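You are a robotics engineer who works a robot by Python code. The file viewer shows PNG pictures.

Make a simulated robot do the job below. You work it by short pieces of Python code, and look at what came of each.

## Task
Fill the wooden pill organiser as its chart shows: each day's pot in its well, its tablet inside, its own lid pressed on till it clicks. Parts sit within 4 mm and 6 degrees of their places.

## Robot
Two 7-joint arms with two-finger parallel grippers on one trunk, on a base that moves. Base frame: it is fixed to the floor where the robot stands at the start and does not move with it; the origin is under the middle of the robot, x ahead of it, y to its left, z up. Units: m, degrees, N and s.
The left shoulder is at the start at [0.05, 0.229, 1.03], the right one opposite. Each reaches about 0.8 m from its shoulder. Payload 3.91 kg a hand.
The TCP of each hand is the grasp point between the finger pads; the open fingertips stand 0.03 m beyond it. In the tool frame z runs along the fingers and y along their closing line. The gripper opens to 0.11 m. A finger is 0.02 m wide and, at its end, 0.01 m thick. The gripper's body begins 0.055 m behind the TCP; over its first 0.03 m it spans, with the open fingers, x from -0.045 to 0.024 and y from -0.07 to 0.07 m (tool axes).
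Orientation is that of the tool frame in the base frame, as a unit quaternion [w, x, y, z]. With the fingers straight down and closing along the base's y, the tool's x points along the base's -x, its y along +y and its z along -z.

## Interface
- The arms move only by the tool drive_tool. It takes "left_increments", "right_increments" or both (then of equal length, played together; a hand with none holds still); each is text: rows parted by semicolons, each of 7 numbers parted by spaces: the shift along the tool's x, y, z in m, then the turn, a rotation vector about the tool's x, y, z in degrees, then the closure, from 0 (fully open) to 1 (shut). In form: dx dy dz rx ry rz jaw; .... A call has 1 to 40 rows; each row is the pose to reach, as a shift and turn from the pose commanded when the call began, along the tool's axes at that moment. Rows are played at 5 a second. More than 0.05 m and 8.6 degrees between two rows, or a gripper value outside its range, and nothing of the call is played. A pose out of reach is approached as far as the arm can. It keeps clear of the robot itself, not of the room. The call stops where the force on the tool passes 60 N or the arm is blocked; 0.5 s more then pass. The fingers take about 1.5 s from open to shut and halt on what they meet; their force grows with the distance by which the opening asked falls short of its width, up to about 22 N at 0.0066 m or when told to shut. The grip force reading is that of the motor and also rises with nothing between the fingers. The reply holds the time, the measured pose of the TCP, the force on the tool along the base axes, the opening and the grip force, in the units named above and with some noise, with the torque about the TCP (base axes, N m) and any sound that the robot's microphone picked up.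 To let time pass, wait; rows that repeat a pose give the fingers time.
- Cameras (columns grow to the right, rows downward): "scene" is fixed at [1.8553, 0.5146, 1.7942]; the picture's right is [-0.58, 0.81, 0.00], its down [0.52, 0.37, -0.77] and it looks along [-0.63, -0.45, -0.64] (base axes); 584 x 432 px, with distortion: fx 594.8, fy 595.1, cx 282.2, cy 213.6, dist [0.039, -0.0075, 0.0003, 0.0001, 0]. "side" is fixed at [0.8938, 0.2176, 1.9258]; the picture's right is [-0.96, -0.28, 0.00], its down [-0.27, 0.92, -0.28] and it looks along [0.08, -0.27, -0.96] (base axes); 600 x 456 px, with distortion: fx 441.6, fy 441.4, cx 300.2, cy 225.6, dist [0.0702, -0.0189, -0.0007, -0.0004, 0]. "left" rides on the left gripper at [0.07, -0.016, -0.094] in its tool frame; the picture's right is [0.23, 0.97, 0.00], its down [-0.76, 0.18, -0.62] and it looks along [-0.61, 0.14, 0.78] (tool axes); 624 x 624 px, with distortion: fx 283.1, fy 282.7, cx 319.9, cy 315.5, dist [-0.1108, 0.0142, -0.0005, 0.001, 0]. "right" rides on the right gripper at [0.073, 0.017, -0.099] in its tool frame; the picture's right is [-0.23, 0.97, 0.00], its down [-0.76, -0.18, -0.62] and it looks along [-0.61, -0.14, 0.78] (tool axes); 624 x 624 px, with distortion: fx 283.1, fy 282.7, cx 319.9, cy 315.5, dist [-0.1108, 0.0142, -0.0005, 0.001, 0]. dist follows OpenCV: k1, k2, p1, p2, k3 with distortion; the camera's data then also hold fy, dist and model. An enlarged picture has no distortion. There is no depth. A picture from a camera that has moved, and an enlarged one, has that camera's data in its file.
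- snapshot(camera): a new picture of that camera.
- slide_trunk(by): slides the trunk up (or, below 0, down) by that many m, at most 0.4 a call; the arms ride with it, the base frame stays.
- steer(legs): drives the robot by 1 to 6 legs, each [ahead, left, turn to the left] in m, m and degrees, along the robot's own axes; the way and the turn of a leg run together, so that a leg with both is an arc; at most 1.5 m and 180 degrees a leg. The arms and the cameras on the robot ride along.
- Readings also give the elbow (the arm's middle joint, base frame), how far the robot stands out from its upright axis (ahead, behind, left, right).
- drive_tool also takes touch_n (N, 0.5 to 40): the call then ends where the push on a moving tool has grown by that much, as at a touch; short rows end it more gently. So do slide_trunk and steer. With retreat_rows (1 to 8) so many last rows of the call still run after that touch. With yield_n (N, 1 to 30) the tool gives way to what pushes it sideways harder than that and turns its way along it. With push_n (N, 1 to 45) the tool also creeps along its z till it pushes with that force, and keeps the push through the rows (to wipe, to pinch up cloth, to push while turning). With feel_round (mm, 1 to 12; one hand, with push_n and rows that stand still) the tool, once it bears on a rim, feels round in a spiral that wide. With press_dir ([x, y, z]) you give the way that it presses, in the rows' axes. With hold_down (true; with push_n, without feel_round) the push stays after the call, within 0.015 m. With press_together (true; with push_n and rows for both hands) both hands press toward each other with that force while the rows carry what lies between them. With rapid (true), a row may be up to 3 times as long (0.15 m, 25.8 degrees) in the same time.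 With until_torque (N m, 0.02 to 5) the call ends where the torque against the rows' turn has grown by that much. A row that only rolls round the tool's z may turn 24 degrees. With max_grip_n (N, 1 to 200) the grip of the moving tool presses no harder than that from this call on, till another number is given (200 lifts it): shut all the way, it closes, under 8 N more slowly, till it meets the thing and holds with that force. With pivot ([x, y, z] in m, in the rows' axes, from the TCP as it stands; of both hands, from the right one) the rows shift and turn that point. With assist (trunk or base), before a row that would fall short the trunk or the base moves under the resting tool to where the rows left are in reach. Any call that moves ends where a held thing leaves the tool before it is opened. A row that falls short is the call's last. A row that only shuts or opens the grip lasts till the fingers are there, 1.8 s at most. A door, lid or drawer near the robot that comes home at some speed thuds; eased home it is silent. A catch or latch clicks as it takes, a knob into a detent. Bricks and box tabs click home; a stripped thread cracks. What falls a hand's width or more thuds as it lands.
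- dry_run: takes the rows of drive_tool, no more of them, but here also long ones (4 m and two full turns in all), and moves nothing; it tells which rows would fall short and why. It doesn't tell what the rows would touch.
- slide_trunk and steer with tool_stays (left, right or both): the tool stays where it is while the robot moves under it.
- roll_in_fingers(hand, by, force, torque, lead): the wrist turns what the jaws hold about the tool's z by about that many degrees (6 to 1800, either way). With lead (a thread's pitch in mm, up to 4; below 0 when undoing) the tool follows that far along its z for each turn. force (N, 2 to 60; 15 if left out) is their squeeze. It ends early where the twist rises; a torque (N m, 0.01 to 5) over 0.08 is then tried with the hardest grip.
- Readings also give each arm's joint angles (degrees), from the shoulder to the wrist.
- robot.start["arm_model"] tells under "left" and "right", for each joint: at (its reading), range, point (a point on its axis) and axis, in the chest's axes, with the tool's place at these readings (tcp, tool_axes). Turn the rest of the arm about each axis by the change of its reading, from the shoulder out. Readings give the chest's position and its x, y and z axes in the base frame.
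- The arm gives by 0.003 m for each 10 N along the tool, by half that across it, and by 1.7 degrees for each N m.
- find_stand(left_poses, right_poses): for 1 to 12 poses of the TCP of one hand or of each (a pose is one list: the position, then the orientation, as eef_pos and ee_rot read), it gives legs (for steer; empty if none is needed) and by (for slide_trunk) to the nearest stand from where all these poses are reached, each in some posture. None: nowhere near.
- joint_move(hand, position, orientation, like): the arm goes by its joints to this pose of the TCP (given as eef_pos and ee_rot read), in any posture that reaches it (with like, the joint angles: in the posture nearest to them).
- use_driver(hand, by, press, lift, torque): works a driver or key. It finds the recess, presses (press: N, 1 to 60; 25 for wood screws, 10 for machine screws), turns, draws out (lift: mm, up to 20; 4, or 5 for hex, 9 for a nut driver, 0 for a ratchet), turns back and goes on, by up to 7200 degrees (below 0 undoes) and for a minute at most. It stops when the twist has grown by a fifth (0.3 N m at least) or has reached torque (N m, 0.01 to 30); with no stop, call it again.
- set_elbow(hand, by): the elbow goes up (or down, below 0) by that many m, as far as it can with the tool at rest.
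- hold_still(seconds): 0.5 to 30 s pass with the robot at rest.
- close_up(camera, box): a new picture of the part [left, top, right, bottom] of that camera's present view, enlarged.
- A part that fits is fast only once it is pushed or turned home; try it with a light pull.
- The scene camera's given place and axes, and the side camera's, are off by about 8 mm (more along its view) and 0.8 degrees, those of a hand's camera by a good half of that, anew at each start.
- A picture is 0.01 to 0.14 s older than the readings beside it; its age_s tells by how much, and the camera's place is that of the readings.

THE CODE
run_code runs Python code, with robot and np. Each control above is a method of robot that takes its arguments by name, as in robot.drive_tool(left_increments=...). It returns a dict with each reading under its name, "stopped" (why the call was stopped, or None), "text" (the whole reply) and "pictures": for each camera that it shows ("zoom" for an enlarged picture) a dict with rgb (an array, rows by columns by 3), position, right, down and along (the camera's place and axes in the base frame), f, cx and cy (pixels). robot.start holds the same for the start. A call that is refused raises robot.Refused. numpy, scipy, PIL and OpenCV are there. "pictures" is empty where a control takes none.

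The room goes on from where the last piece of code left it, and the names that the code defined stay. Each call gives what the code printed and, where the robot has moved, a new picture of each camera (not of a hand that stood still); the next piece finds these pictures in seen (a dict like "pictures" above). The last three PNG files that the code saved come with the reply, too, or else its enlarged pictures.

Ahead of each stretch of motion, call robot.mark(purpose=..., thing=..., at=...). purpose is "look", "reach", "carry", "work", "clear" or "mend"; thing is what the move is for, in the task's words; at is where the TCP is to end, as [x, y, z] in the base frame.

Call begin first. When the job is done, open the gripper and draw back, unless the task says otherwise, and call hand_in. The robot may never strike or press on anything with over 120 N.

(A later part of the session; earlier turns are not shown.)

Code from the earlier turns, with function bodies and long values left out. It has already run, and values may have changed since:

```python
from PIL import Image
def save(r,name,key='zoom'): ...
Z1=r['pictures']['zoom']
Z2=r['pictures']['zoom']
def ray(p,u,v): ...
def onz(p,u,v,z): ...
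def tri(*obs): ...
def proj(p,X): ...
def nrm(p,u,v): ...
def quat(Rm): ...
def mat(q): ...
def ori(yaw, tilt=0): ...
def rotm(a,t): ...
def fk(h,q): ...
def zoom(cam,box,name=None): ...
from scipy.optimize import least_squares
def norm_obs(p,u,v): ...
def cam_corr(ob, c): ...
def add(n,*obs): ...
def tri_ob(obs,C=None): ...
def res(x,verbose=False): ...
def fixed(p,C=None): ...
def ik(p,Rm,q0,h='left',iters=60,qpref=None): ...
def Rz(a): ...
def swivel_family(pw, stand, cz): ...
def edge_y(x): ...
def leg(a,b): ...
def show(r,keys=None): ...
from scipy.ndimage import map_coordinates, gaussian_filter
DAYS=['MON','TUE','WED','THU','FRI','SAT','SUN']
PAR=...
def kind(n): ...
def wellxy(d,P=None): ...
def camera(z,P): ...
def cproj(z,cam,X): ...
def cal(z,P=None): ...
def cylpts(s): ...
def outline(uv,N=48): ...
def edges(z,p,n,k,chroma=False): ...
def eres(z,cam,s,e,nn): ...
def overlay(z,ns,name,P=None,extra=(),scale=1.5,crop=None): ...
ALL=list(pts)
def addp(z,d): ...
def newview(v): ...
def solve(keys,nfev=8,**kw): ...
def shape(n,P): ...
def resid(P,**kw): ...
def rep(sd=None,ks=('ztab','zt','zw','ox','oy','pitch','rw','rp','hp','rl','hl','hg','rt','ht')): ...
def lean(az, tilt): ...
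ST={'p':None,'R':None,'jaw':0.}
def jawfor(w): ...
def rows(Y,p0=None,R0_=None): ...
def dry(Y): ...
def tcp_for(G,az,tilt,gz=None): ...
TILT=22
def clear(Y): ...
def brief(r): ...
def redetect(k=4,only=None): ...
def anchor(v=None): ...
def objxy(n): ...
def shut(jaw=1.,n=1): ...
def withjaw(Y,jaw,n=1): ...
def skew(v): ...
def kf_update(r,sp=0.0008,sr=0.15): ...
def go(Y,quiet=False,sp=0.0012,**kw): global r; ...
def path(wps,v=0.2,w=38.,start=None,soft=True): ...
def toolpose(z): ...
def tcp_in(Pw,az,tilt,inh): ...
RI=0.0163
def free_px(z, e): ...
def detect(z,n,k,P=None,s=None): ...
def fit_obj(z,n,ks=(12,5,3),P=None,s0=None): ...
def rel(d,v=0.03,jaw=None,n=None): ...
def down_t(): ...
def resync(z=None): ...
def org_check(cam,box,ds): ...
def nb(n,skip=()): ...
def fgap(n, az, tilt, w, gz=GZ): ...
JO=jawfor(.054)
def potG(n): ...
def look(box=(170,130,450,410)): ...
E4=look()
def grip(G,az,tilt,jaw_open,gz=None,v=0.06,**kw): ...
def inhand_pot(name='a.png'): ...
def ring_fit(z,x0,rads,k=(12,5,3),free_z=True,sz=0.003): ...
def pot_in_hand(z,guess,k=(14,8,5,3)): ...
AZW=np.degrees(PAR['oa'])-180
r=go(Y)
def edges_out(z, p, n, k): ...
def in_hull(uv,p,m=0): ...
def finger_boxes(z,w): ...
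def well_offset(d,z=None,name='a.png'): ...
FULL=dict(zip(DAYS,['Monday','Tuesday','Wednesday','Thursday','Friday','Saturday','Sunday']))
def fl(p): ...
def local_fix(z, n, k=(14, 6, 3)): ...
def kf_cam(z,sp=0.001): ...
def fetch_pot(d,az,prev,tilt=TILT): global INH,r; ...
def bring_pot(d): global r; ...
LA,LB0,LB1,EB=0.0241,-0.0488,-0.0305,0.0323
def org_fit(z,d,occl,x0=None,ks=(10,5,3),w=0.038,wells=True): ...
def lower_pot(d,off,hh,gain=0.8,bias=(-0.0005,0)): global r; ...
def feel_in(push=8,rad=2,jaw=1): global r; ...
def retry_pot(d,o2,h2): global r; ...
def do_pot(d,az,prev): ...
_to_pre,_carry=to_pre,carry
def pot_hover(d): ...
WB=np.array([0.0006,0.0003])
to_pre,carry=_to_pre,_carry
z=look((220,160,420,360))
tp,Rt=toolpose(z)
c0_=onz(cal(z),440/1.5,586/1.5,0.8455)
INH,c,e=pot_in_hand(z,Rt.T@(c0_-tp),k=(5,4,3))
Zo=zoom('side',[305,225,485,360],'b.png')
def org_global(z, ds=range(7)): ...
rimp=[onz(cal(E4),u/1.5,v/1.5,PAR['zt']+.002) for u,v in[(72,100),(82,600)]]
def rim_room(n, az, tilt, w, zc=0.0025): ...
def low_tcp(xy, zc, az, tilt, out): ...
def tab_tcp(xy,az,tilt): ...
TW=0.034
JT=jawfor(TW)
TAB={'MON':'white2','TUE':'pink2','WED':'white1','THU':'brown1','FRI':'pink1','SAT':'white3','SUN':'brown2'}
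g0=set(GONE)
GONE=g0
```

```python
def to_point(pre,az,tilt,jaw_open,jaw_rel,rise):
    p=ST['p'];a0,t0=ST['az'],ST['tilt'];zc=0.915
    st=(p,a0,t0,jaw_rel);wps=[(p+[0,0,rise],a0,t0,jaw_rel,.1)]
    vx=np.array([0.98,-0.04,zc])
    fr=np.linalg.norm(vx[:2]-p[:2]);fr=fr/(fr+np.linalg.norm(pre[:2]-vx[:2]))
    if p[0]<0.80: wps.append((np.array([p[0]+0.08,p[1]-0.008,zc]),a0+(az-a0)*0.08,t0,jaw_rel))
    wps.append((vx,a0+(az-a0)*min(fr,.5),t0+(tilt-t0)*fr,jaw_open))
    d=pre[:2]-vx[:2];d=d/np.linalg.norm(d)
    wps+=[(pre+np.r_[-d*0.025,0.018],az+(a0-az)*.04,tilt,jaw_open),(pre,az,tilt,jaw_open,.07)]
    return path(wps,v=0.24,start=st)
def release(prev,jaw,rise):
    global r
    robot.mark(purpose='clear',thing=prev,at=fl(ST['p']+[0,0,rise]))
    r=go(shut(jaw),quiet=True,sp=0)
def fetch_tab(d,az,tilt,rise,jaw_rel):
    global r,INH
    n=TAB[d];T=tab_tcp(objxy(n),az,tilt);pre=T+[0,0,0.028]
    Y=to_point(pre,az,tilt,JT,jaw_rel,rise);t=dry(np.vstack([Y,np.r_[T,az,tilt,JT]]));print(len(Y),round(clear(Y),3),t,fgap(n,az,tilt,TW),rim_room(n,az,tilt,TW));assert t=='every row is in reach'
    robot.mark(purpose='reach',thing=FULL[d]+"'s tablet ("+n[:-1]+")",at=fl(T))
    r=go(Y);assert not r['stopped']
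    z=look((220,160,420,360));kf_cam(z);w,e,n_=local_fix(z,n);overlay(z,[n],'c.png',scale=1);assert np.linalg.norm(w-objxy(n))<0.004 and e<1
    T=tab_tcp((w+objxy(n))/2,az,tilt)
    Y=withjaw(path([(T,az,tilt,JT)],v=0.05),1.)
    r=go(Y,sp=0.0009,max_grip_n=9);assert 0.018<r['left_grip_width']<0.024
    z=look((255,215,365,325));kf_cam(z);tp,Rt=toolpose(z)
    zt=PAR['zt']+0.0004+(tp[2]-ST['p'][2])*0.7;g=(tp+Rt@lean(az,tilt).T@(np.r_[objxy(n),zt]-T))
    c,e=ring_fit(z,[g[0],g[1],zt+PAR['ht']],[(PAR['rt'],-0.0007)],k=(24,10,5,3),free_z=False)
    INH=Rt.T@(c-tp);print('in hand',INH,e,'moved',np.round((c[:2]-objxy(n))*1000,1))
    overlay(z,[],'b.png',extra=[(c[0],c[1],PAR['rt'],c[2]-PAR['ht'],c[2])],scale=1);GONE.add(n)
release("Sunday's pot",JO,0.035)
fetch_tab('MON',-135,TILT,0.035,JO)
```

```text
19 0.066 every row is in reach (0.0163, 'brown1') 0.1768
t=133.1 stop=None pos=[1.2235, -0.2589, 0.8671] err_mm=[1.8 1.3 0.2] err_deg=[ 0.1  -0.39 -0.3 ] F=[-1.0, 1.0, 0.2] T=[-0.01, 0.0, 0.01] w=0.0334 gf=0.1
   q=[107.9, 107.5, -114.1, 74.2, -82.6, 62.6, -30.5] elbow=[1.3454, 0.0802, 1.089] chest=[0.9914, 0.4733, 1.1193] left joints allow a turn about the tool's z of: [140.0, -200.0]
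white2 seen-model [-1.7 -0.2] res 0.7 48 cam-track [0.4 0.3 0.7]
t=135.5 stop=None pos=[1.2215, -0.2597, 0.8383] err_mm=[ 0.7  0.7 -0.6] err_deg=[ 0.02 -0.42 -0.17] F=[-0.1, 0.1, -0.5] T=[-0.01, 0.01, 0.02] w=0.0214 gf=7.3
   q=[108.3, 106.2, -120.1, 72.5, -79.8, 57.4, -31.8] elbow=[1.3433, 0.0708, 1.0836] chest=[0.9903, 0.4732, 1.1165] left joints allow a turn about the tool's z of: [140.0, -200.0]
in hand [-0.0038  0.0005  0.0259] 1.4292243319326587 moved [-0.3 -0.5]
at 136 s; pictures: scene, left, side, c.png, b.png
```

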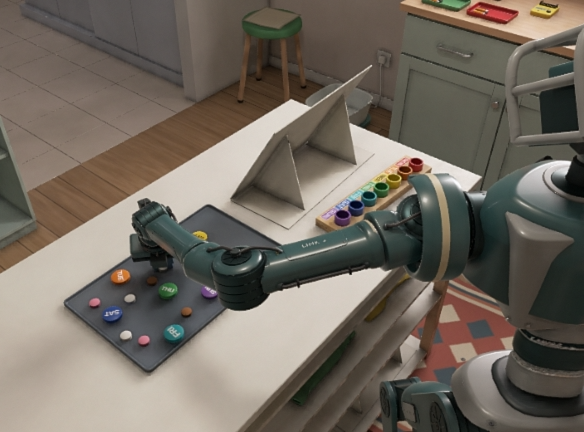

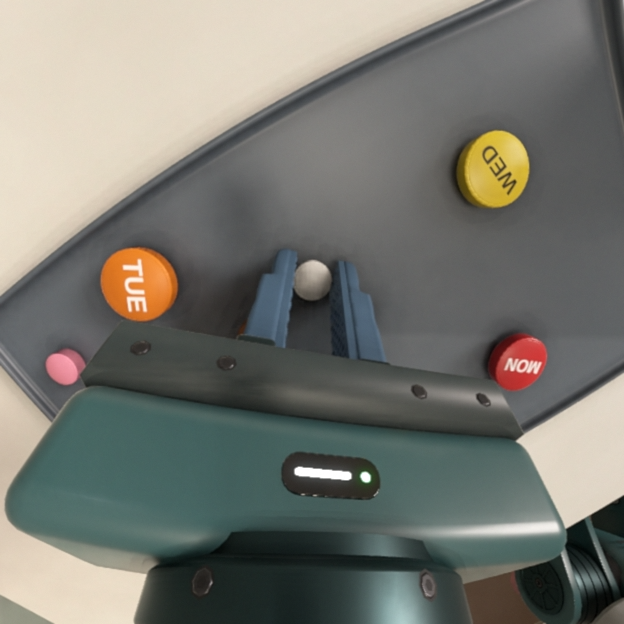

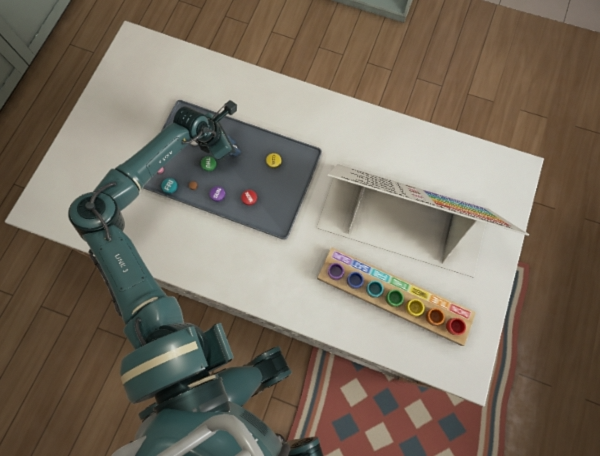

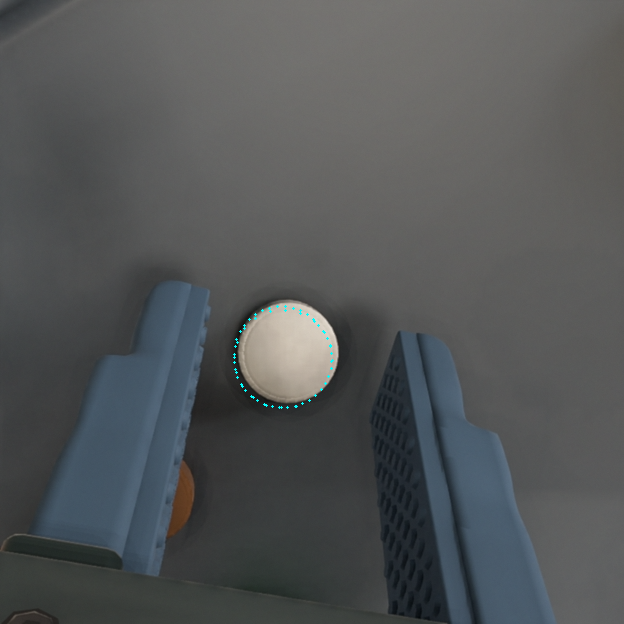

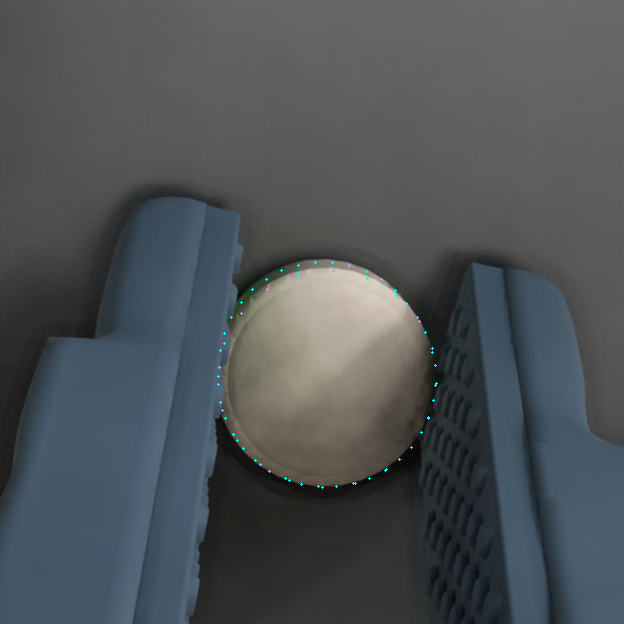

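```python
ZRIM=0.8463
def corner_drop(tilt): return 0.03*np.cos(np.radians(tilt))+0.01*np.sin(np.radians(tilt))
def carry2(dst,az1,tilt1,lift=0.04,zc=0.915):
    p=ST['p'];a0,t0=ST['az'],ST['tilt']
    wps=[(p+[0,0,lift],a0,t0,1,.1)]
    vx=np.array([0.99,-0.045,zc])
    fr=np.linalg.norm(vx[:2]-p[:2]);fr=fr/(fr+np.linalg.norm(dst[:2]-vx[:2]))
    wps.append((vx,a0+(az1-a0)*max(fr,.45),t0+(tilt1-t0)*fr,1))
    if dst[0]<0.76: wps.append((np.array([dst[0]+0.13,dst[1]-0.015,zc]),az1+(a0-az1)*0.08,tilt1,1))
    wps+=[(np.r_[dst[:2]+[0.025,-0.004],max(dst[2]+0.018,zc-0.01)],az1,tilt1,1),(dst,az1,tilt1,1,.06)]
    return path(wps,v=0.24)
def pot_fit(z,d,w,occl=(),x0=None,ks=(16,8,4,3)):
    # rim of the pot of day d, from the parts that fingers and load leave free
    cam=camera(z,PAR);x=np.array(x0 if x0 is not None else np.r_[wellxy(d)+WB,ZRIM]);z0=x[2]
    hulls=[cproj(z,cam,cylpts(s)) for s in occl]+finger_boxes(z,w)
    def score(x):
        tot=0
        for rr,dz in ((RI,0),(PAR['rp'],-.0005)):
            p,nn=outline(cproj(z,cam,cylpts((x[0],x[1],rr,x[2]+dz,x[2]+dz))),60);m=free_px(z,p)
            for h in hulls: m&=~in_hull(h,p,3)
            a=p[m]+nn[m];b=p[m]-nn[m]
            tot+=np.sqrt(np.linalg.norm(np.stack([map_coordinates(z['_g'][...,c],[a[:,1],a[:,0]],order=1)-map_coordinates(z['_g'][...,c],[b[:,1],b[:,0]],order=1) for c in range(3)]),axis=0)).sum()/max(m.sum(),12)
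        return tot
    edges(z,np.array([[50.,50]]),np.array([[1.,0]]),2)
    g=np.arange(-.004,.00401,.0005);x=max((x+[a,b,0] for a in g for b in g),key=score)
    for k in (4,3):
        E=[]
        for rr,dz in ((RI,0),(PAR['rp'],-.0005)):
            p,nn=outline(cproj(z,cam,cylpts((x[0],x[1],rr,x[2]+dz,x[2]+dz))),90);m=free_px(z,p)
            for h in hulls: m&=~in_hull(h,p,3)
            if m.sum()>2: e,n2=edges(z,p[m],nn[m],k);E.append((rr,dz,e,n2))
        f=lambda y: np.concatenate([eres(z,cam,(y[0],y[1],rr,y[2]+dz,y[2]+dz),e,n2) for rr,dz,e,n2 in E if len(e)]+[[(y[2]-z0)/.0007]])
        s=least_squares(f,x,loss='cauchy',f_scale=1.,x_scale=1e-3,diff_step=1e-5);x=s.x
    return x,float(np.median(np.abs(s.fun))),sum(len(e[2]) for e in E)
def bring_tab(d,az,tilt=None):
    global r
    tilt=ST['tilt'] if tilt is None else tilt
    T=tcp_in(np.r_[wellxy(d)+WB,0],az,tilt,INH);T[2]=ZRIM+0.0055+corner_drop(tilt)
    Y=carry2(T,az,tilt);t=dry(Y);print(len(Y),round(clear(Y),3),t);assert t=='every row is in reach'
    robot.mark(purpose='carry',thing=FULL[d]+"'s tablet",at=fl(T-[0,0,0.004]))
    r=go(Y);assert not r['stopped'] and 0.018<r['left_grip_width']<0.024
    return tab_offset(d)
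def tab_offset(d):
    z=look((245,205,385,345));kf_cam(z);tp,Rt=toolpose(z);c=tp+Rt@INH
    c2,e=ring_fit(z,c,[(PAR['rt'],-0.0007)],k=(5,3),free_z=False)
    x,e2,n_=pot_fit(z,d,0.0214,[(c[0],c[1],PAR['rt'],c[2]-PAR['ht'],c[2])])
    off=x[:2]-c2[:2];hh=tp[2]-corner_drop(ST['tilt'])-x[2]
    print('slip',np.round((c2-c)*1000,1),'offset',np.round(off*1000,1),'corner over rim',round(hh*1000,1),'res',round(e,2),round(e2,2),n_,'pot-model',np.round((x-np.r_[wellxy(d)+WB,ZRIM])*1000,1),'cam-track',np.round((tp-ST['p'])*1000,1))
    overlay(z,[],'a.png',extra=[(c2[0],c2[1],PAR['rt'],c2[2]-PAR['ht'],c2[2]),(x[0],x[1],RI,x[2],x[2]),(x[0],x[1],PAR['rp'],x[2],x[2])],scale=1)
    return off,hh
off,hh=bring_tab('MON',-172)
```

```text
29 0.063 every row is in reach
t=141.6 stop=None pos=[0.5524, 0.0348, 0.8834] err_mm=[-0.1 -1.3  0. ] err_deg=[0.4  0.11 0.1 ] F=[0.3, -0.4, 0.8] T=[-0.02, -0.01, 0.0] w=0.0214 gf=7.3
   q=[90.3, 17.7, -102.5, 68.0, -92.5, 57.7, 20.8] elbow=[0.9155, 0.0132, 1.1165] chest=[0.9901, 0.4728, 1.1195] left joints allow a turn about the tool's z of: [190.0, -150.0]
slip [-0.5 -0.2  0. ] offset [1.3 3.7] corner over rim 5.1 res 0.93 0.41 66 pot-model [1.1 2.3 0.2] cam-track [ 0.4 -0.5 -0.5]
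at 142 s; pictures: scene, left, side, a.png
```

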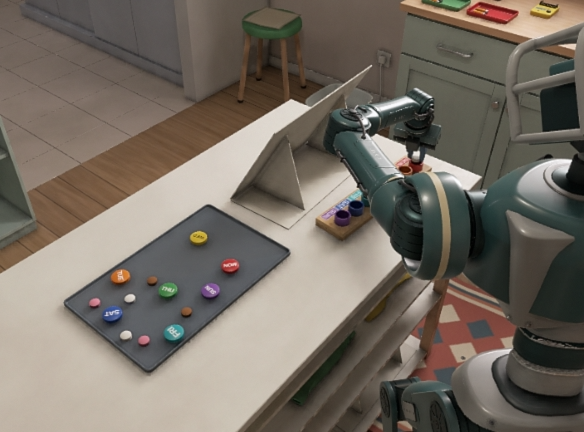

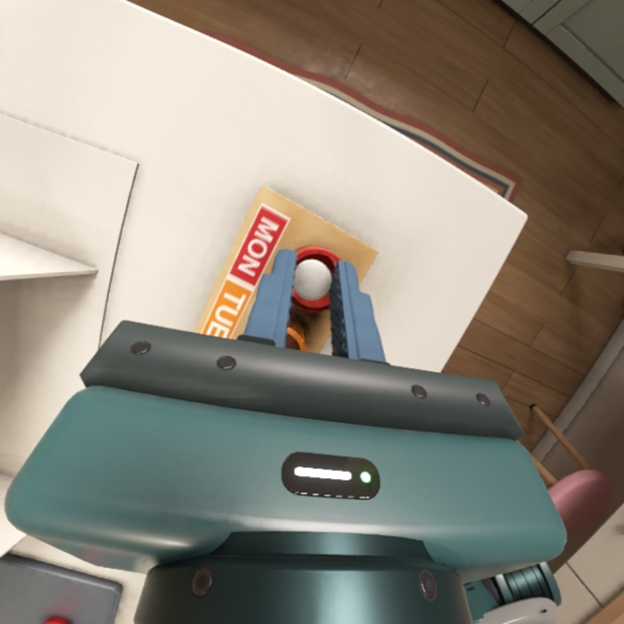

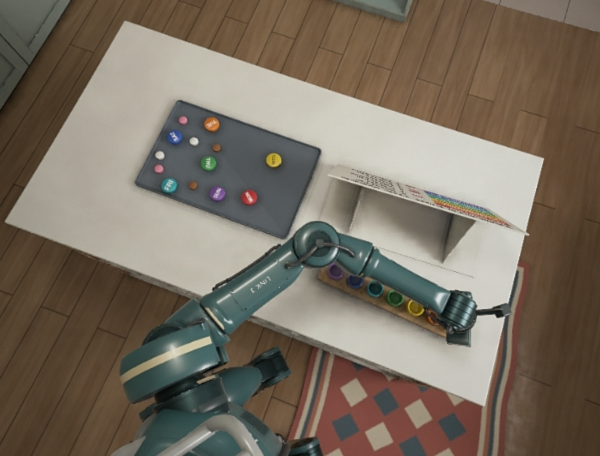

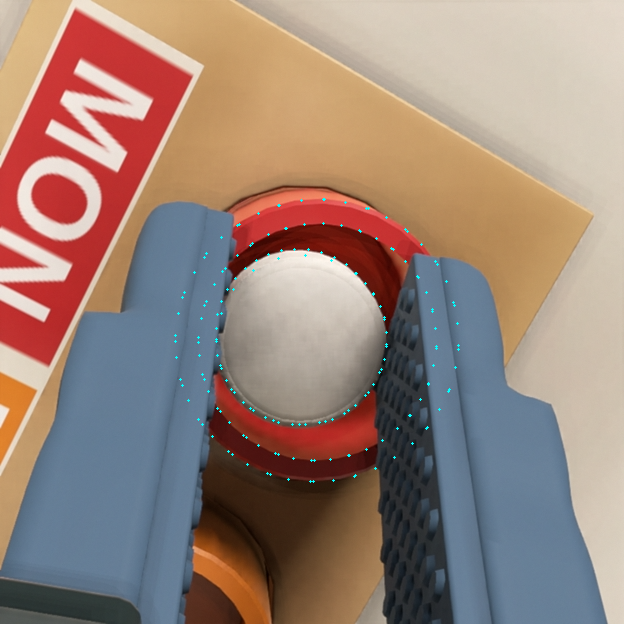

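```python
JD=jawfor(0.031)
def drop_tab(d,off,hh,gain=0.8):
    global r
    p0=ST['p'].copy();e=np.r_[off*gain,-(hh-0.0013)]
    Y=np.array([np.r_[p0+e*[a,a,b],ST['az'],ST['tilt'],j] for a,b,j in((.7,.4,1),(1,.85,1),(1,1,1),(1,1,JD))])
    r=go(Y,sp=0.0009)
    z=look((245,205,385,345));kf_cam(z)
    x,e2,n_=pot_fit(z,d,0.031)
    zt=x[2]-PAR['hp']+0.003+PAR['ht']
    cam=camera(z,PAR);edges(z,np.array([[50.,50]]),np.array([[1.,0]]),2)
    def score(q):
        p,nn=outline(cproj(z,cam,cylpts((q[0],q[1],PAR['rt']-.0003,zt,zt))),40);a=p+1.5*nn;b=p-1.5*nn
        return np.sqrt(np.linalg.norm(np.stack([map_coordinates(z['_g'][...,c],[a[:,1],a[:,0]],order=1)-map_coordinates(z['_g'][...,c],[b[:,1],b[:,0]],order=1) for c in range(3)]),axis=0)).sum()
    g=np.arange(-.0055,.00551,.0003);q=max((x[:2]+[a,b] for a in g for b in g if np.hypot(a,b)<.0057),key=score)
    print('tablet off centre mm',np.round((q-x[:2])*1000,1),'pot-model',np.round((x-np.r_[wellxy(d)+WB,ZRIM])*1000,1))
    POTXY[d]=x[:2].copy()
    overlay(z,[],'a.png',extra=[(q[0],q[1],PAR['rt']-.0003,zt,zt),(x[0],x[1],RI,x[2],x[2])],scale=1)
POTXY={}
drop_tab('MON',off,hh)
```

```text
t=142.7 stop=None pos=[0.5544, 0.037, 0.8794] err_mm=[ 1.  -1.3 -0.5] err_deg=[-0.02 -0.28  0.18] F=[0.6, -0.3, -0.1] T=[0.0, -0.01, 0.01] w=0.0309 gf=0.0
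   q=[90.3, 17.7, -102.9, 68.6, -93.2, 57.7, 21.7] elbow=[0.9155, 0.0132, 1.1165] chest=[0.9901, 0.4728, 1.1195] left joints allow a turn about the tool's z of: [190.0, -150.0]
tablet off centre mm [ 0.5 -1. ] pot-model [ 1.3  1.7 -0.3]
at 143 s; pictures: scene, left, side, a.png
```

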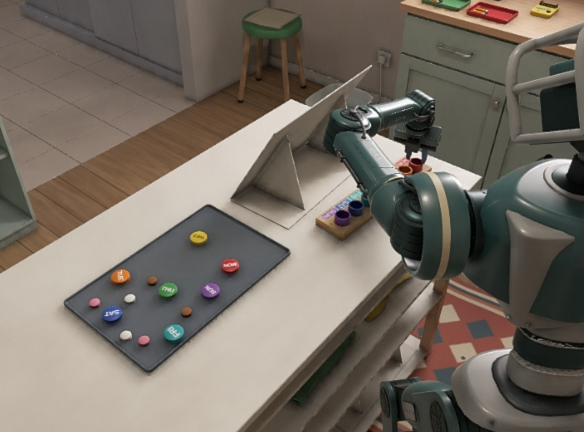

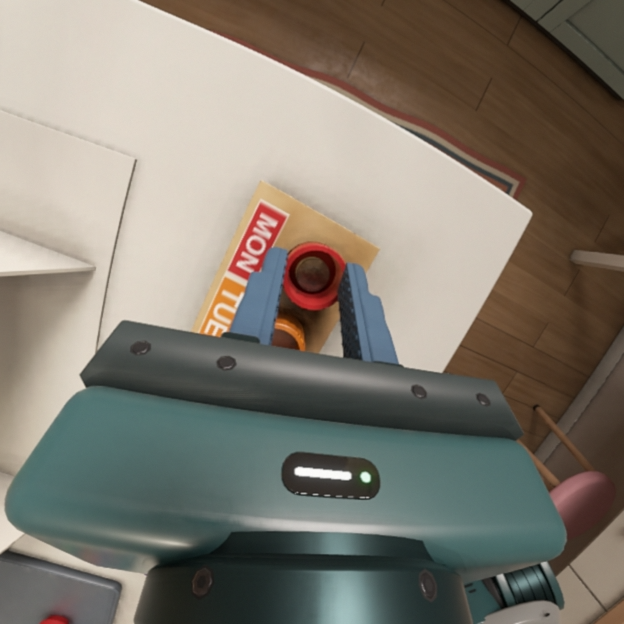

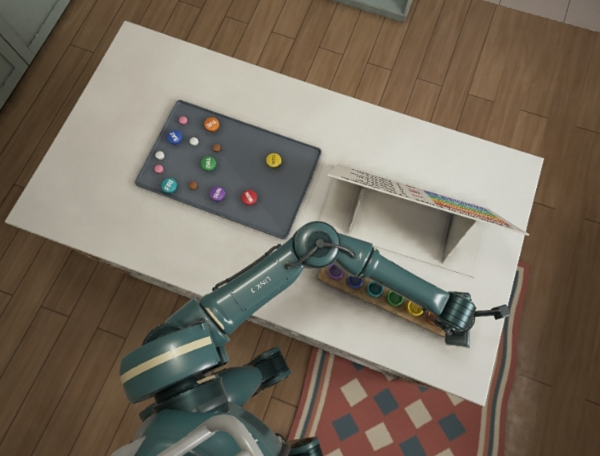

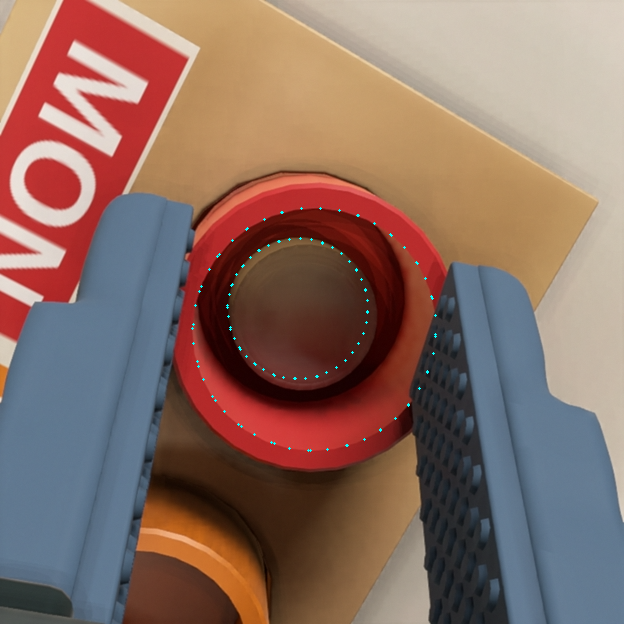

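```python
PB={d:np.array([0.0010,0.0018-0.0004*i]) for i,d in enumerate(DAYS)}
WB0=WB.copy()
def do_tab(d,az,tilt,azd):
    global WB
    fetch_tab(d,az,tilt,0.02,JD)
    WB=WB0+PB[d]
    off,hh=bring_tab(d,azd)
    assert np.linalg.norm(off)<0.005 and 0.002<hh<0.010
    drop_tab(d,off,hh)
do_tab('TUE',-92,TILT,-168)
```

```text
27 0.061 every row is in reach (0.0121, 'FRI') 0.0091
t=148.4 stop=None pos=[1.3911, -0.1426, 0.8657] err_mm=[-0.6  1.  -1.2] err_deg=[-0.01  0.27 -0.03] F=[0.4, 0.2, -0.1] T=[0.0, 0.0, -0.04] w=0.0341 gf=0.1
   q=[106.9, 138.4, -102.6, 91.6, -103.5, 67.1, 3.0] elbow=[1.4019, 0.2302, 1.0472] chest=[0.99, 0.4723, 1.118] left joints allow a turn about the tool's z of: [170.0, -200.0]
pink2 seen-model [-1.1 -2.2] res 0.45 48 cam-track [-0.6  0.6 -0.4]
t=150.8 stop=None pos=[1.3908, -0.1434, 0.8383] err_mm=[-0.3  1.3 -0.6] err_deg=[-0.01  0.27 -0.03] F=[-0.8, -0.5, 0.2] T=[0.0, -0.01, -0.02] w=0.0211 gf=8.8
   q=[109.0, 138.3, -106.9, 90.2, -104.9, 64.1, 2.7] elbow=[1.3984, 0.2264, 1.0392] chest=[0.9902, 0.4734, 1.1167] left joints allow a turn about the tool's z of: [170.0, -190.0]
in hand [-0.0037  0.0005  0.0266] 1.2031832041482335 moved [-3.7 -1.9]
30 0.06 every row is in reach
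t=157.1 stop=None pos=[0.6053, 0.0292, 0.883] err_mm=[-0.1 -1.4 -0.4] err_deg=[0.06 0.04 0.38] F=[-0.2, -0.3, 0.6] T=[-0.01, 0.01, -0.01] w=0.0212 gf=7.9
   q=[93.5, 27.4, -106.0, 83.8, -97.2, 56.9, 32.7] elbow=[0.9616, -0.014, 1.1274] chest=[0.9905, 0.4724, 1.1163] left joints allow a turn about the tool's z of: [200.0, -140.0]
slip [-0.5 -0.2  0. ] offset [0.6 0.8] corner over rim 5.2 res 0.88 0.51 61 pot-model [-0.2 -1.  -0.2] cam-track [-0.1 -0.8 -0.4]
t=158.2 stop=None pos=[0.6069, 0.0301, 0.8784] err_mm=[ 1.2 -0.3 -1. ] err_deg=[ 0.08  0.15 -0.09] F=[-0.6, -0.8, 0.9] T=[0.0, 0.0, -0.02] w=0.0311 gf=0.1
   q=[93.2, 27.5, -106.1, 83.9, -97.3, 56.5, 32.3] elbow=[0.962, -0.0153, 1.1272] chest=[0.9905, 0.4724, 1.1163] left joints allow a turn about the tool's z of: [200.0, -140.0]
tablet off centre mm [0.5 0.8] pot-model [ 0.4 -1.5  1.2]
at 158 s; pictures: scene, left, side, c.png, b.png, a.png
```

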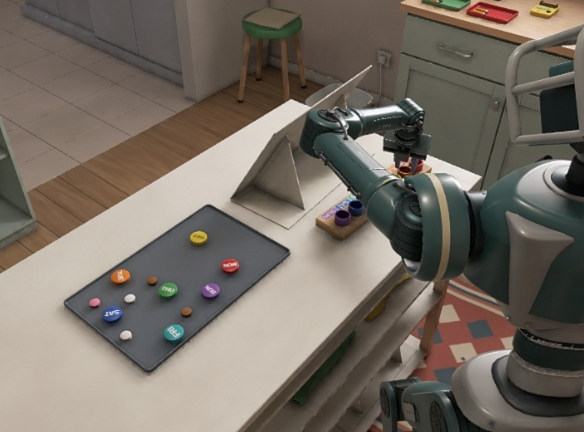

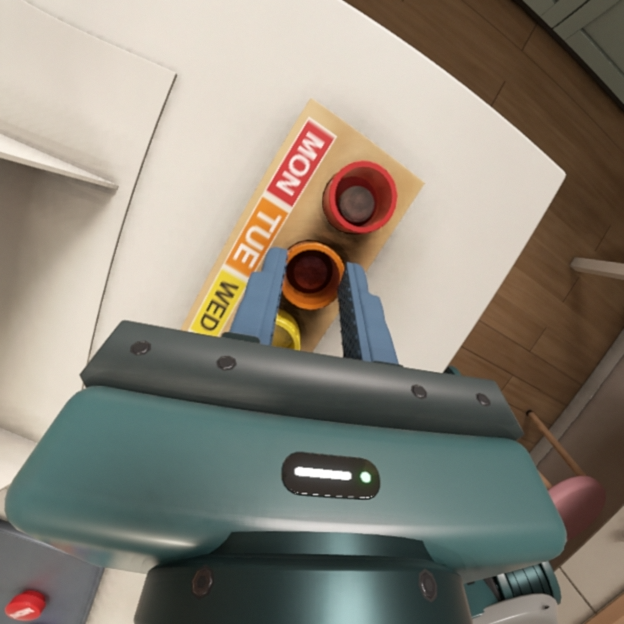

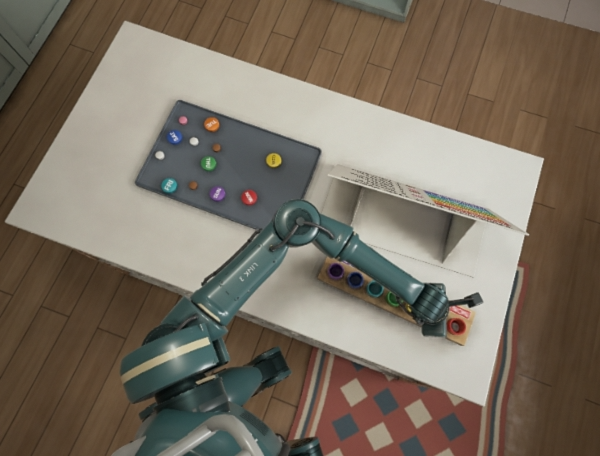

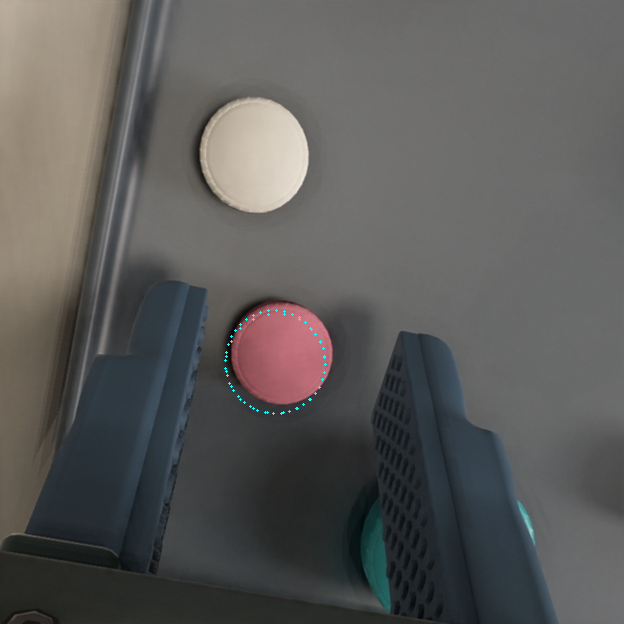

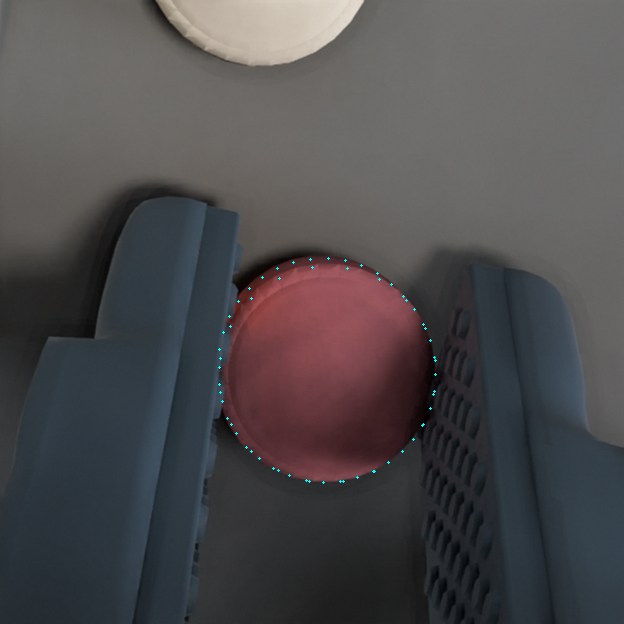

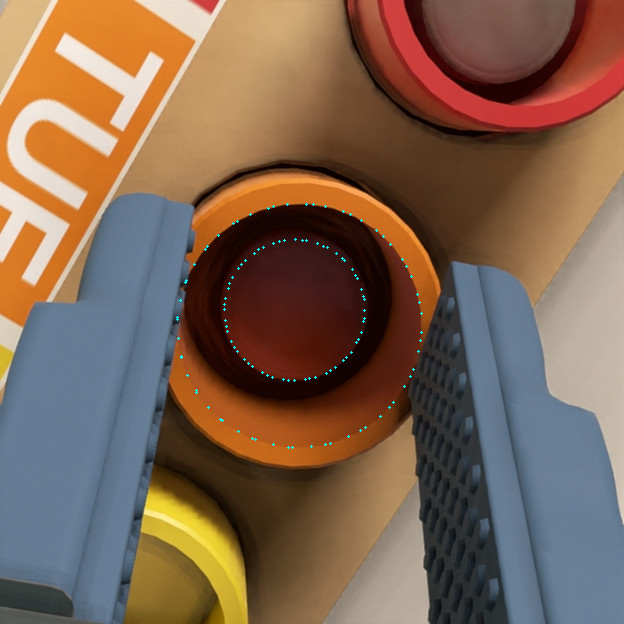

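```python
for n in ALL:
    if n not in GONE and PAR[n+'.x']>1.2: PAR[n+'.x']-=0.001;PAR[n+'.y']-=0.0007
PB={d:np.array([0.0010,0.0003-0.0002*i]) for i,d in enumerate(DAYS)};PB['WED']=np.array([0.0003,0.0012])
do_tab('WED',-138,TILT,-168)
```

```text
26 0.065 every row is in reach (0.0118, 'SAT') 0.0679
t=163.7 stop=None pos=[1.3306, -0.2514, 0.8676] err_mm=[-2.   0.2  0.7] err_deg=[-0.13  0.04 -0.2 ] F=[0.6, -0.4, -0.2] T=[0.03, 0.01, -0.01] w=0.0339 gf=0.1
   q=[114.6, 111.9, -112.7, 57.6, -80.0, 71.7, -53.9] elbow=[1.3535, 0.0948, 1.0696] chest=[0.9905, 0.4723, 1.1164] left joints allow a turn about the tool's z of: [110.0, -230.0]
white1 seen-model [ 0.3 -0.6] res 0.69 48 cam-track [-0.3  0.1  0.9]
t=166.1 stop=None pos=[1.3331, -0.2509, 0.8376] err_mm=[ 0.4  1.  -1.3] err_deg=[-0.18  0.04  0.17] F=[-0.3, -0.5, 1.0] T=[0.01, 0.03, -0.02] w=0.0211 gf=8.3
   q=[116.8, 111.3, -120.3, 55.5, -76.5, 67.0, -56.0] elbow=[1.353, 0.0927, 1.0652] chest=[0.9905, 0.4724, 1.1164] left joints allow a turn about the tool's z of: [110.0, -230.0]
in hand [-0.0048  0.0004  0.025 ] 1.1198872273336988 moved [-0.7  0.3]
28 0.063 every row is in reach
t=171.9 stop=None pos=[0.6556, 0.0242, 0.8852] err_mm=[0.8 1.5 1.8] err_deg=[-0.03 -0.33  0.29] F=[0.7, -0.1, 0.0] T=[0.02, 0.01, -0.03] w=0.0212 gf=8.6
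   q=[96.0, 35.8, -108.7, 95.0, -99.4, 56.1, 35.7] elbow=[1.0033, -0.0281, 1.1403] chest=[0.9889, 0.4733, 1.1198] left joints allow a turn about the tool's z of: [200.0, -140.0]
slip [ 0. -0.  0.] offset [ 0.1 -1.2] corner over rim 8.2 res 0.63 0.39 60 pot-model [-1.   0.8 -1.5] cam-track [-1.1  1.7  0.9]
t=173.0 stop=None pos=[0.6532, 0.0229, 0.8789] err_mm=[-1.6  0.8  2.1] err_deg=[-0.06 -0.09  0.3 ] F=[0.7, -1.2, 4.9] T=[0.0, 0.0, -0.02] w=0.0312 gf=0.0
   q=[95.2, 35.7, -108.8, 94.4, -100.0, 55.4, 35.5] elbow=[1.0059, -0.0306, 1.1388] chest=[0.9891, 0.4736, 1.1199] left joints allow a turn about the tool's z of: [200.0, -140.0]
tablet off centre mm [-4.9  2.6] pot-model [0.6 0.4 0.6]
at 173 s; pictures: scene, left, side, c.png, b.png, a.png
```

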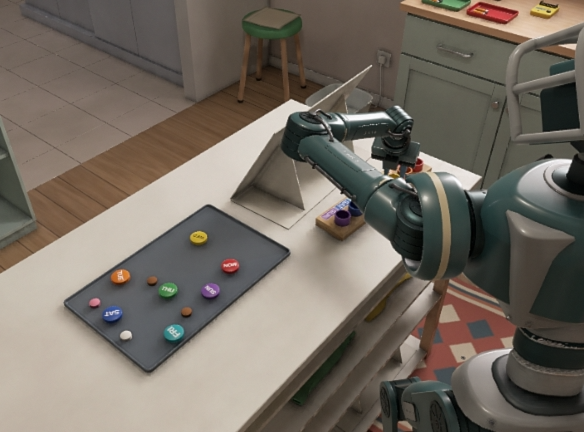

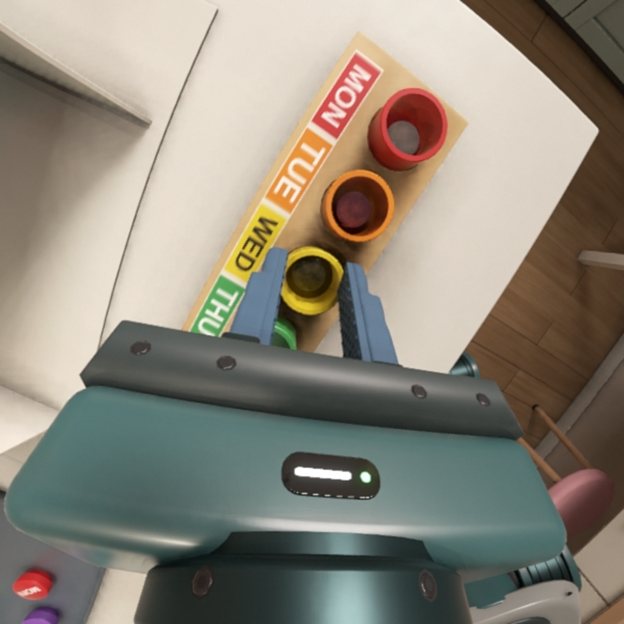

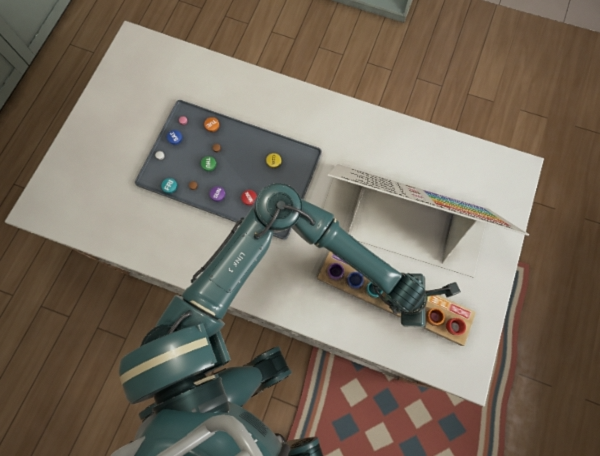

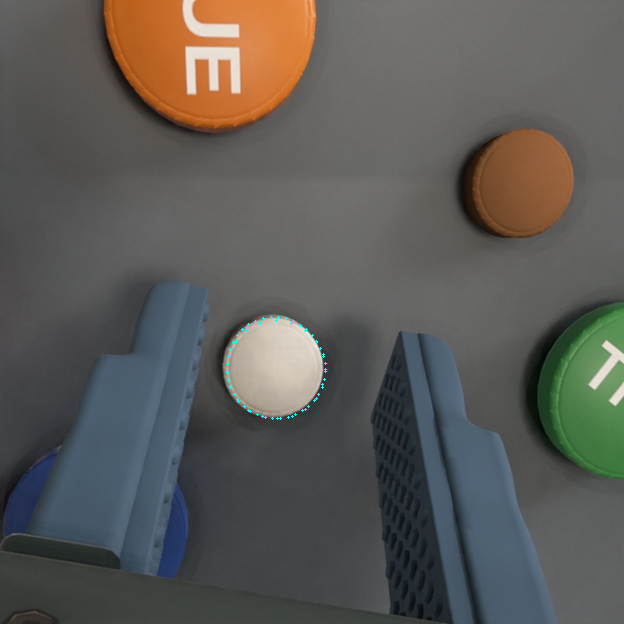

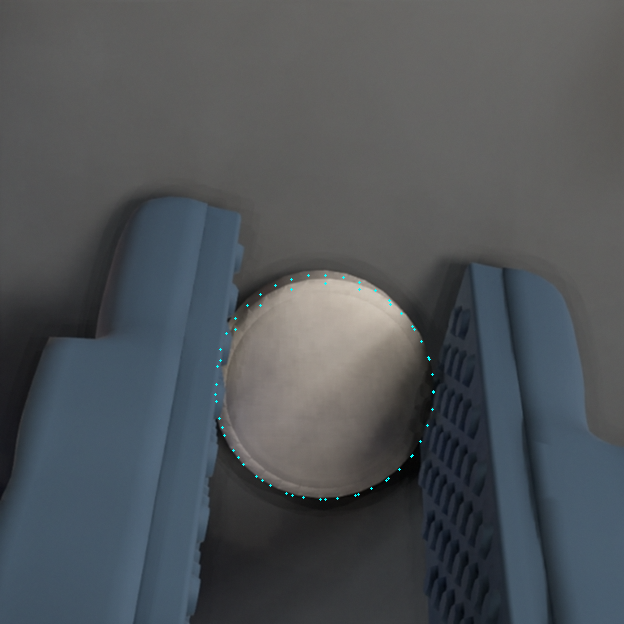

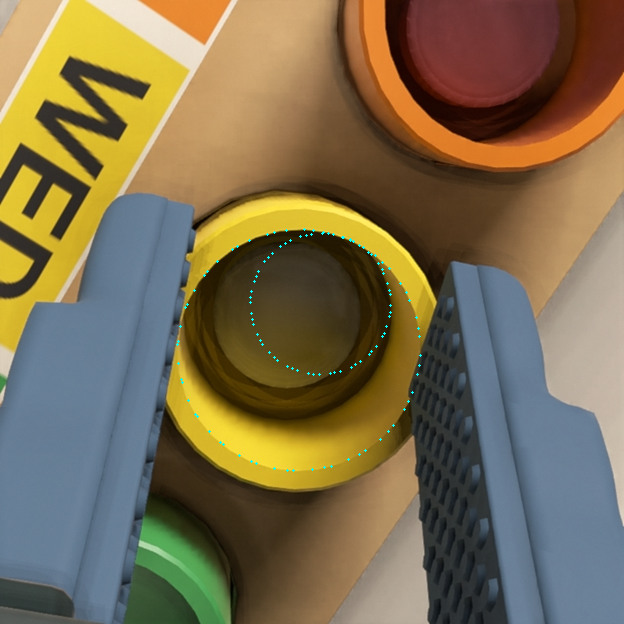

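```python
def tab_in_pot(z,d,w=0.031):
    x,e2,n_=pot_fit(z,d,w)
    zt=x[2]-PAR['hp']+0.003+PAR['ht'];cam=camera(z,PAR);g_=np.log(z['_g'].mean(-1)+10)
    rim=cproj(z,cam,cylpts((x[0],x[1],RI,x[2],x[2])))
    def score(q):
        p,nn=outline(cproj(z,cam,cylpts((q[0],q[1],PAR['rt']-.0001,zt,zt))),40);a=p+2*nn;b=p-2*nn
        s=map_coordinates(g_,[b[:,1],b[:,0]],order=1)-map_coordinates(g_,[a[:,1],a[:,0]],order=1)
        return np.clip(s,-.1,.1)[in_hull(rim,p,-4)].sum()
    g=np.arange(-.0055,.00551,.0003);q=max((x[:2]+[a,b] for a in g for b in g if np.hypot(a,b)<.0057),key=score)
    print(d,'tablet off centre mm',np.round((q-x[:2])*1000,1),'pot-model',np.round((x-np.r_[wellxy(d)+WB0,ZRIM])*1000,1))
    POTXY[d]=x[:2].copy()
    overlay(z,[],'a.png',extra=[(q[0],q[1],PAR['rt']-.0001,zt,zt),(x[0],x[1],RI,x[2],x[2])],scale=1)
def drop_tab(d,off,hh,gain=0.8):
    global r
    p0=ST['p'].copy();e=np.r_[off*gain,-(min(hh,(hh+.0055)/2)-0.002)]
    Y=np.array([np.r_[p0+e*[a,a,b],ST['az'],ST['tilt'],j] for a,b,j in((.7,.4,1),(1,.85,1),(1,1,1),(1,1,JD))])
    r=go(Y,sp=0.0009)
    z=look((245,205,385,345));kf_cam(z);tab_in_pot(z,d)
tab_in_pot(look((245,205,385,345)),'WED')
do_tab('THU',-105,TILT,-160)
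```

```text
WED tablet off centre mm [-1. -1.] pot-model [0.9 1.6 0.6]
23 0.062 every row is in reach (0.0205, 'THU') 0.1291
t=178.0 stop=None pos=[1.2652, -0.2498, 0.8659] err_mm=[ 1.   0.3 -1. ] err_deg=[-0.19  0.19 -0.35] F=[0.2, 0.8, 0.5] T=[0.0, 0.03, 0.02] w=0.0341 gf=0.1
   q=[111.6, 114.4, -113.6, 81.2, -99.6, 62.9, 4.2] elbow=[1.3614, 0.1065, 1.0699] chest=[0.9889, 0.4734, 1.1198] left joints allow a turn about the tool's z of: [170.0, -170.0]
brown1 seen-model [0.7 0. ] res 0.52 48 cam-track [ 0.8 -0.2  0.3]
t=180.1 stop=None pos=[1.2643, -0.2493, 0.8388] err_mm=[-0.3  0.7 -0.1] err_deg=[-0.19  0.08 -0.07] F=[0.7, 0.8, -0.6] T=[0.01, 0.0, -0.03] w=0.0213 gf=5.0
   q=[111.4, 113.7, -118.8, 79.9, -98.4, 57.5, 4.4] elbow=[1.3613, 0.1047, 1.071] chest=[0.9889, 0.4734, 1.1198] left joints allow a turn about the tool's z of: [170.0, -170.0]
in hand [-0.0049  0.0006  0.0266] 0.9254809351477888 moved [-1.   0.2]
25 0.062 every row is in reach
t=185.5 stop=None pos=[0.7072, 0.0132, 0.881] err_mm=[-0.2 -1.3 -2.4] err_deg=[ 0.11 -0.07  0.41] F=[0.7, -0.3, -0.2] T=[0.0, -0.01, -0.02] w=0.0211 gf=8.7
   q=[97.6, 44.3, -111.2, 105.3, -105.4, 57.5, 47.1] elbow=[1.0488, -0.0426, 1.1415] chest=[0.9889, 0.4733, 1.1203] left joints allow a turn about the tool's z of: [220.0, -130.0]
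slip [ 0. -0.  0.] offset [0.3 2.1] corner over rim 4.3 res 1.04 0.45 57 pot-model [-0.1 -0.5  0.9] cam-track [-0.2 -1.8  0.2]
t=186.6 stop=None pos=[0.7068, 0.0164, 0.8796] err_mm=[-0.6  1.  -1. ] err_deg=[ 0.   -0.36 -0.4 ] F=[0.0, -0.1, 0.5] T=[0.04, 0.0, -0.01] w=0.0309 gf=0.1
   q=[97.3, 44.3, -111.2, 105.5, -105.6, 57.3, 46.9] elbow=[1.0477, -0.0407, 1.1424] chest=[0.9889, 0.4734, 1.1203] left joints allow a turn about the tool's z of: [220.0, -130.0]
THU tablet off centre mm [-0.4  5.3] pot-model [ 1.4 -0.5 -0.7]
at 187 s; pictures: scene, left, side, c.png, b.png, a.png
```

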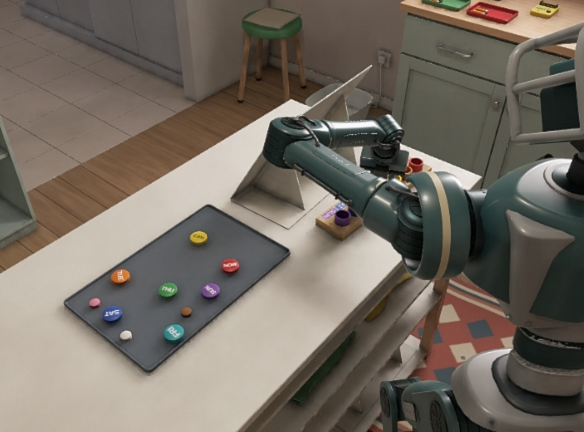

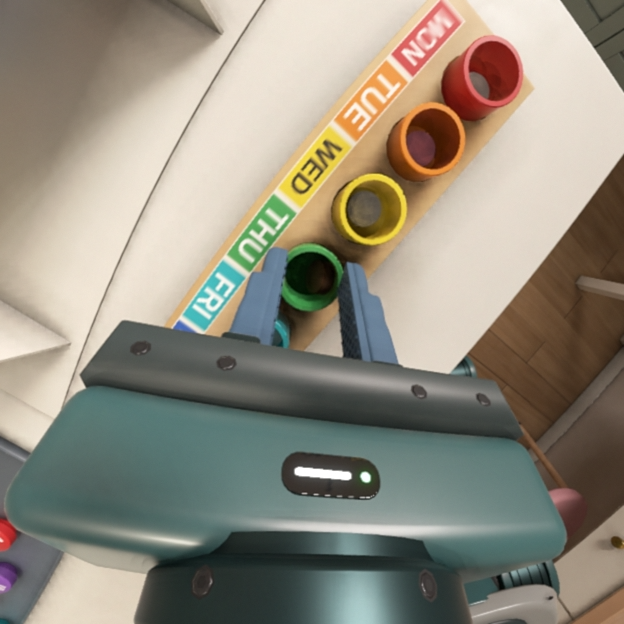

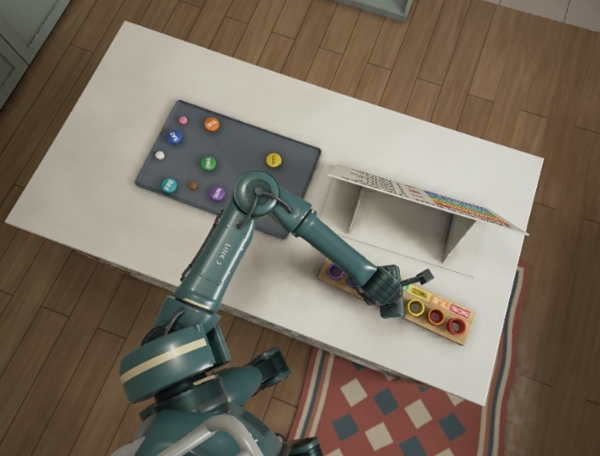

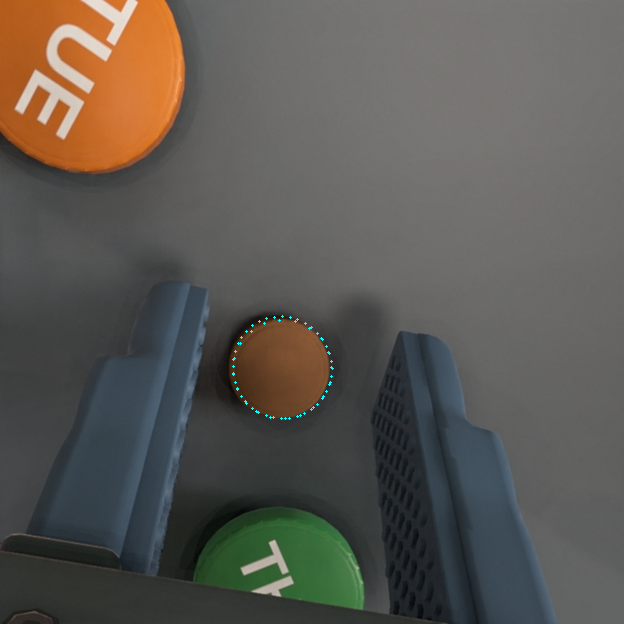

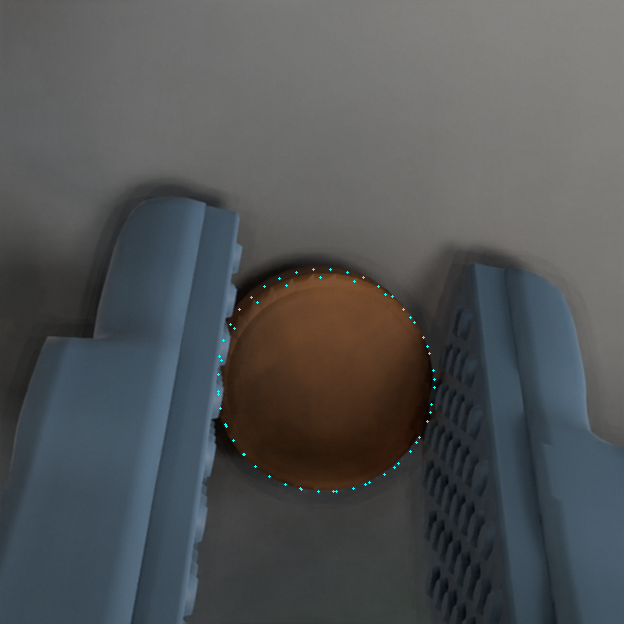

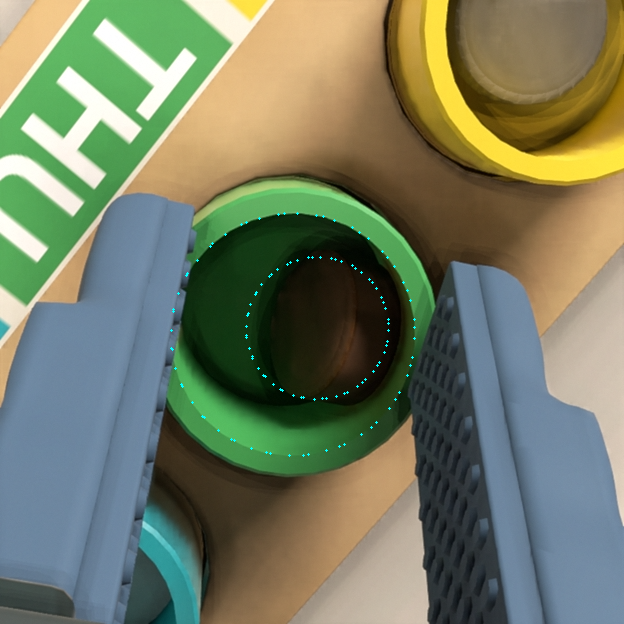

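```python
z=look((262,225,366,329))
def bright(z,name,g=0.5):
    Image.fromarray((255*(z['rgb']/255.)**g).astype(np.uint8)).save(name)
bright(z,'a.png')
z2=zoom('side',[345,265,445,341]);bright(z2,'b.png',.6)
```

```text
at 187 s; pictures: a.png, b.png
```

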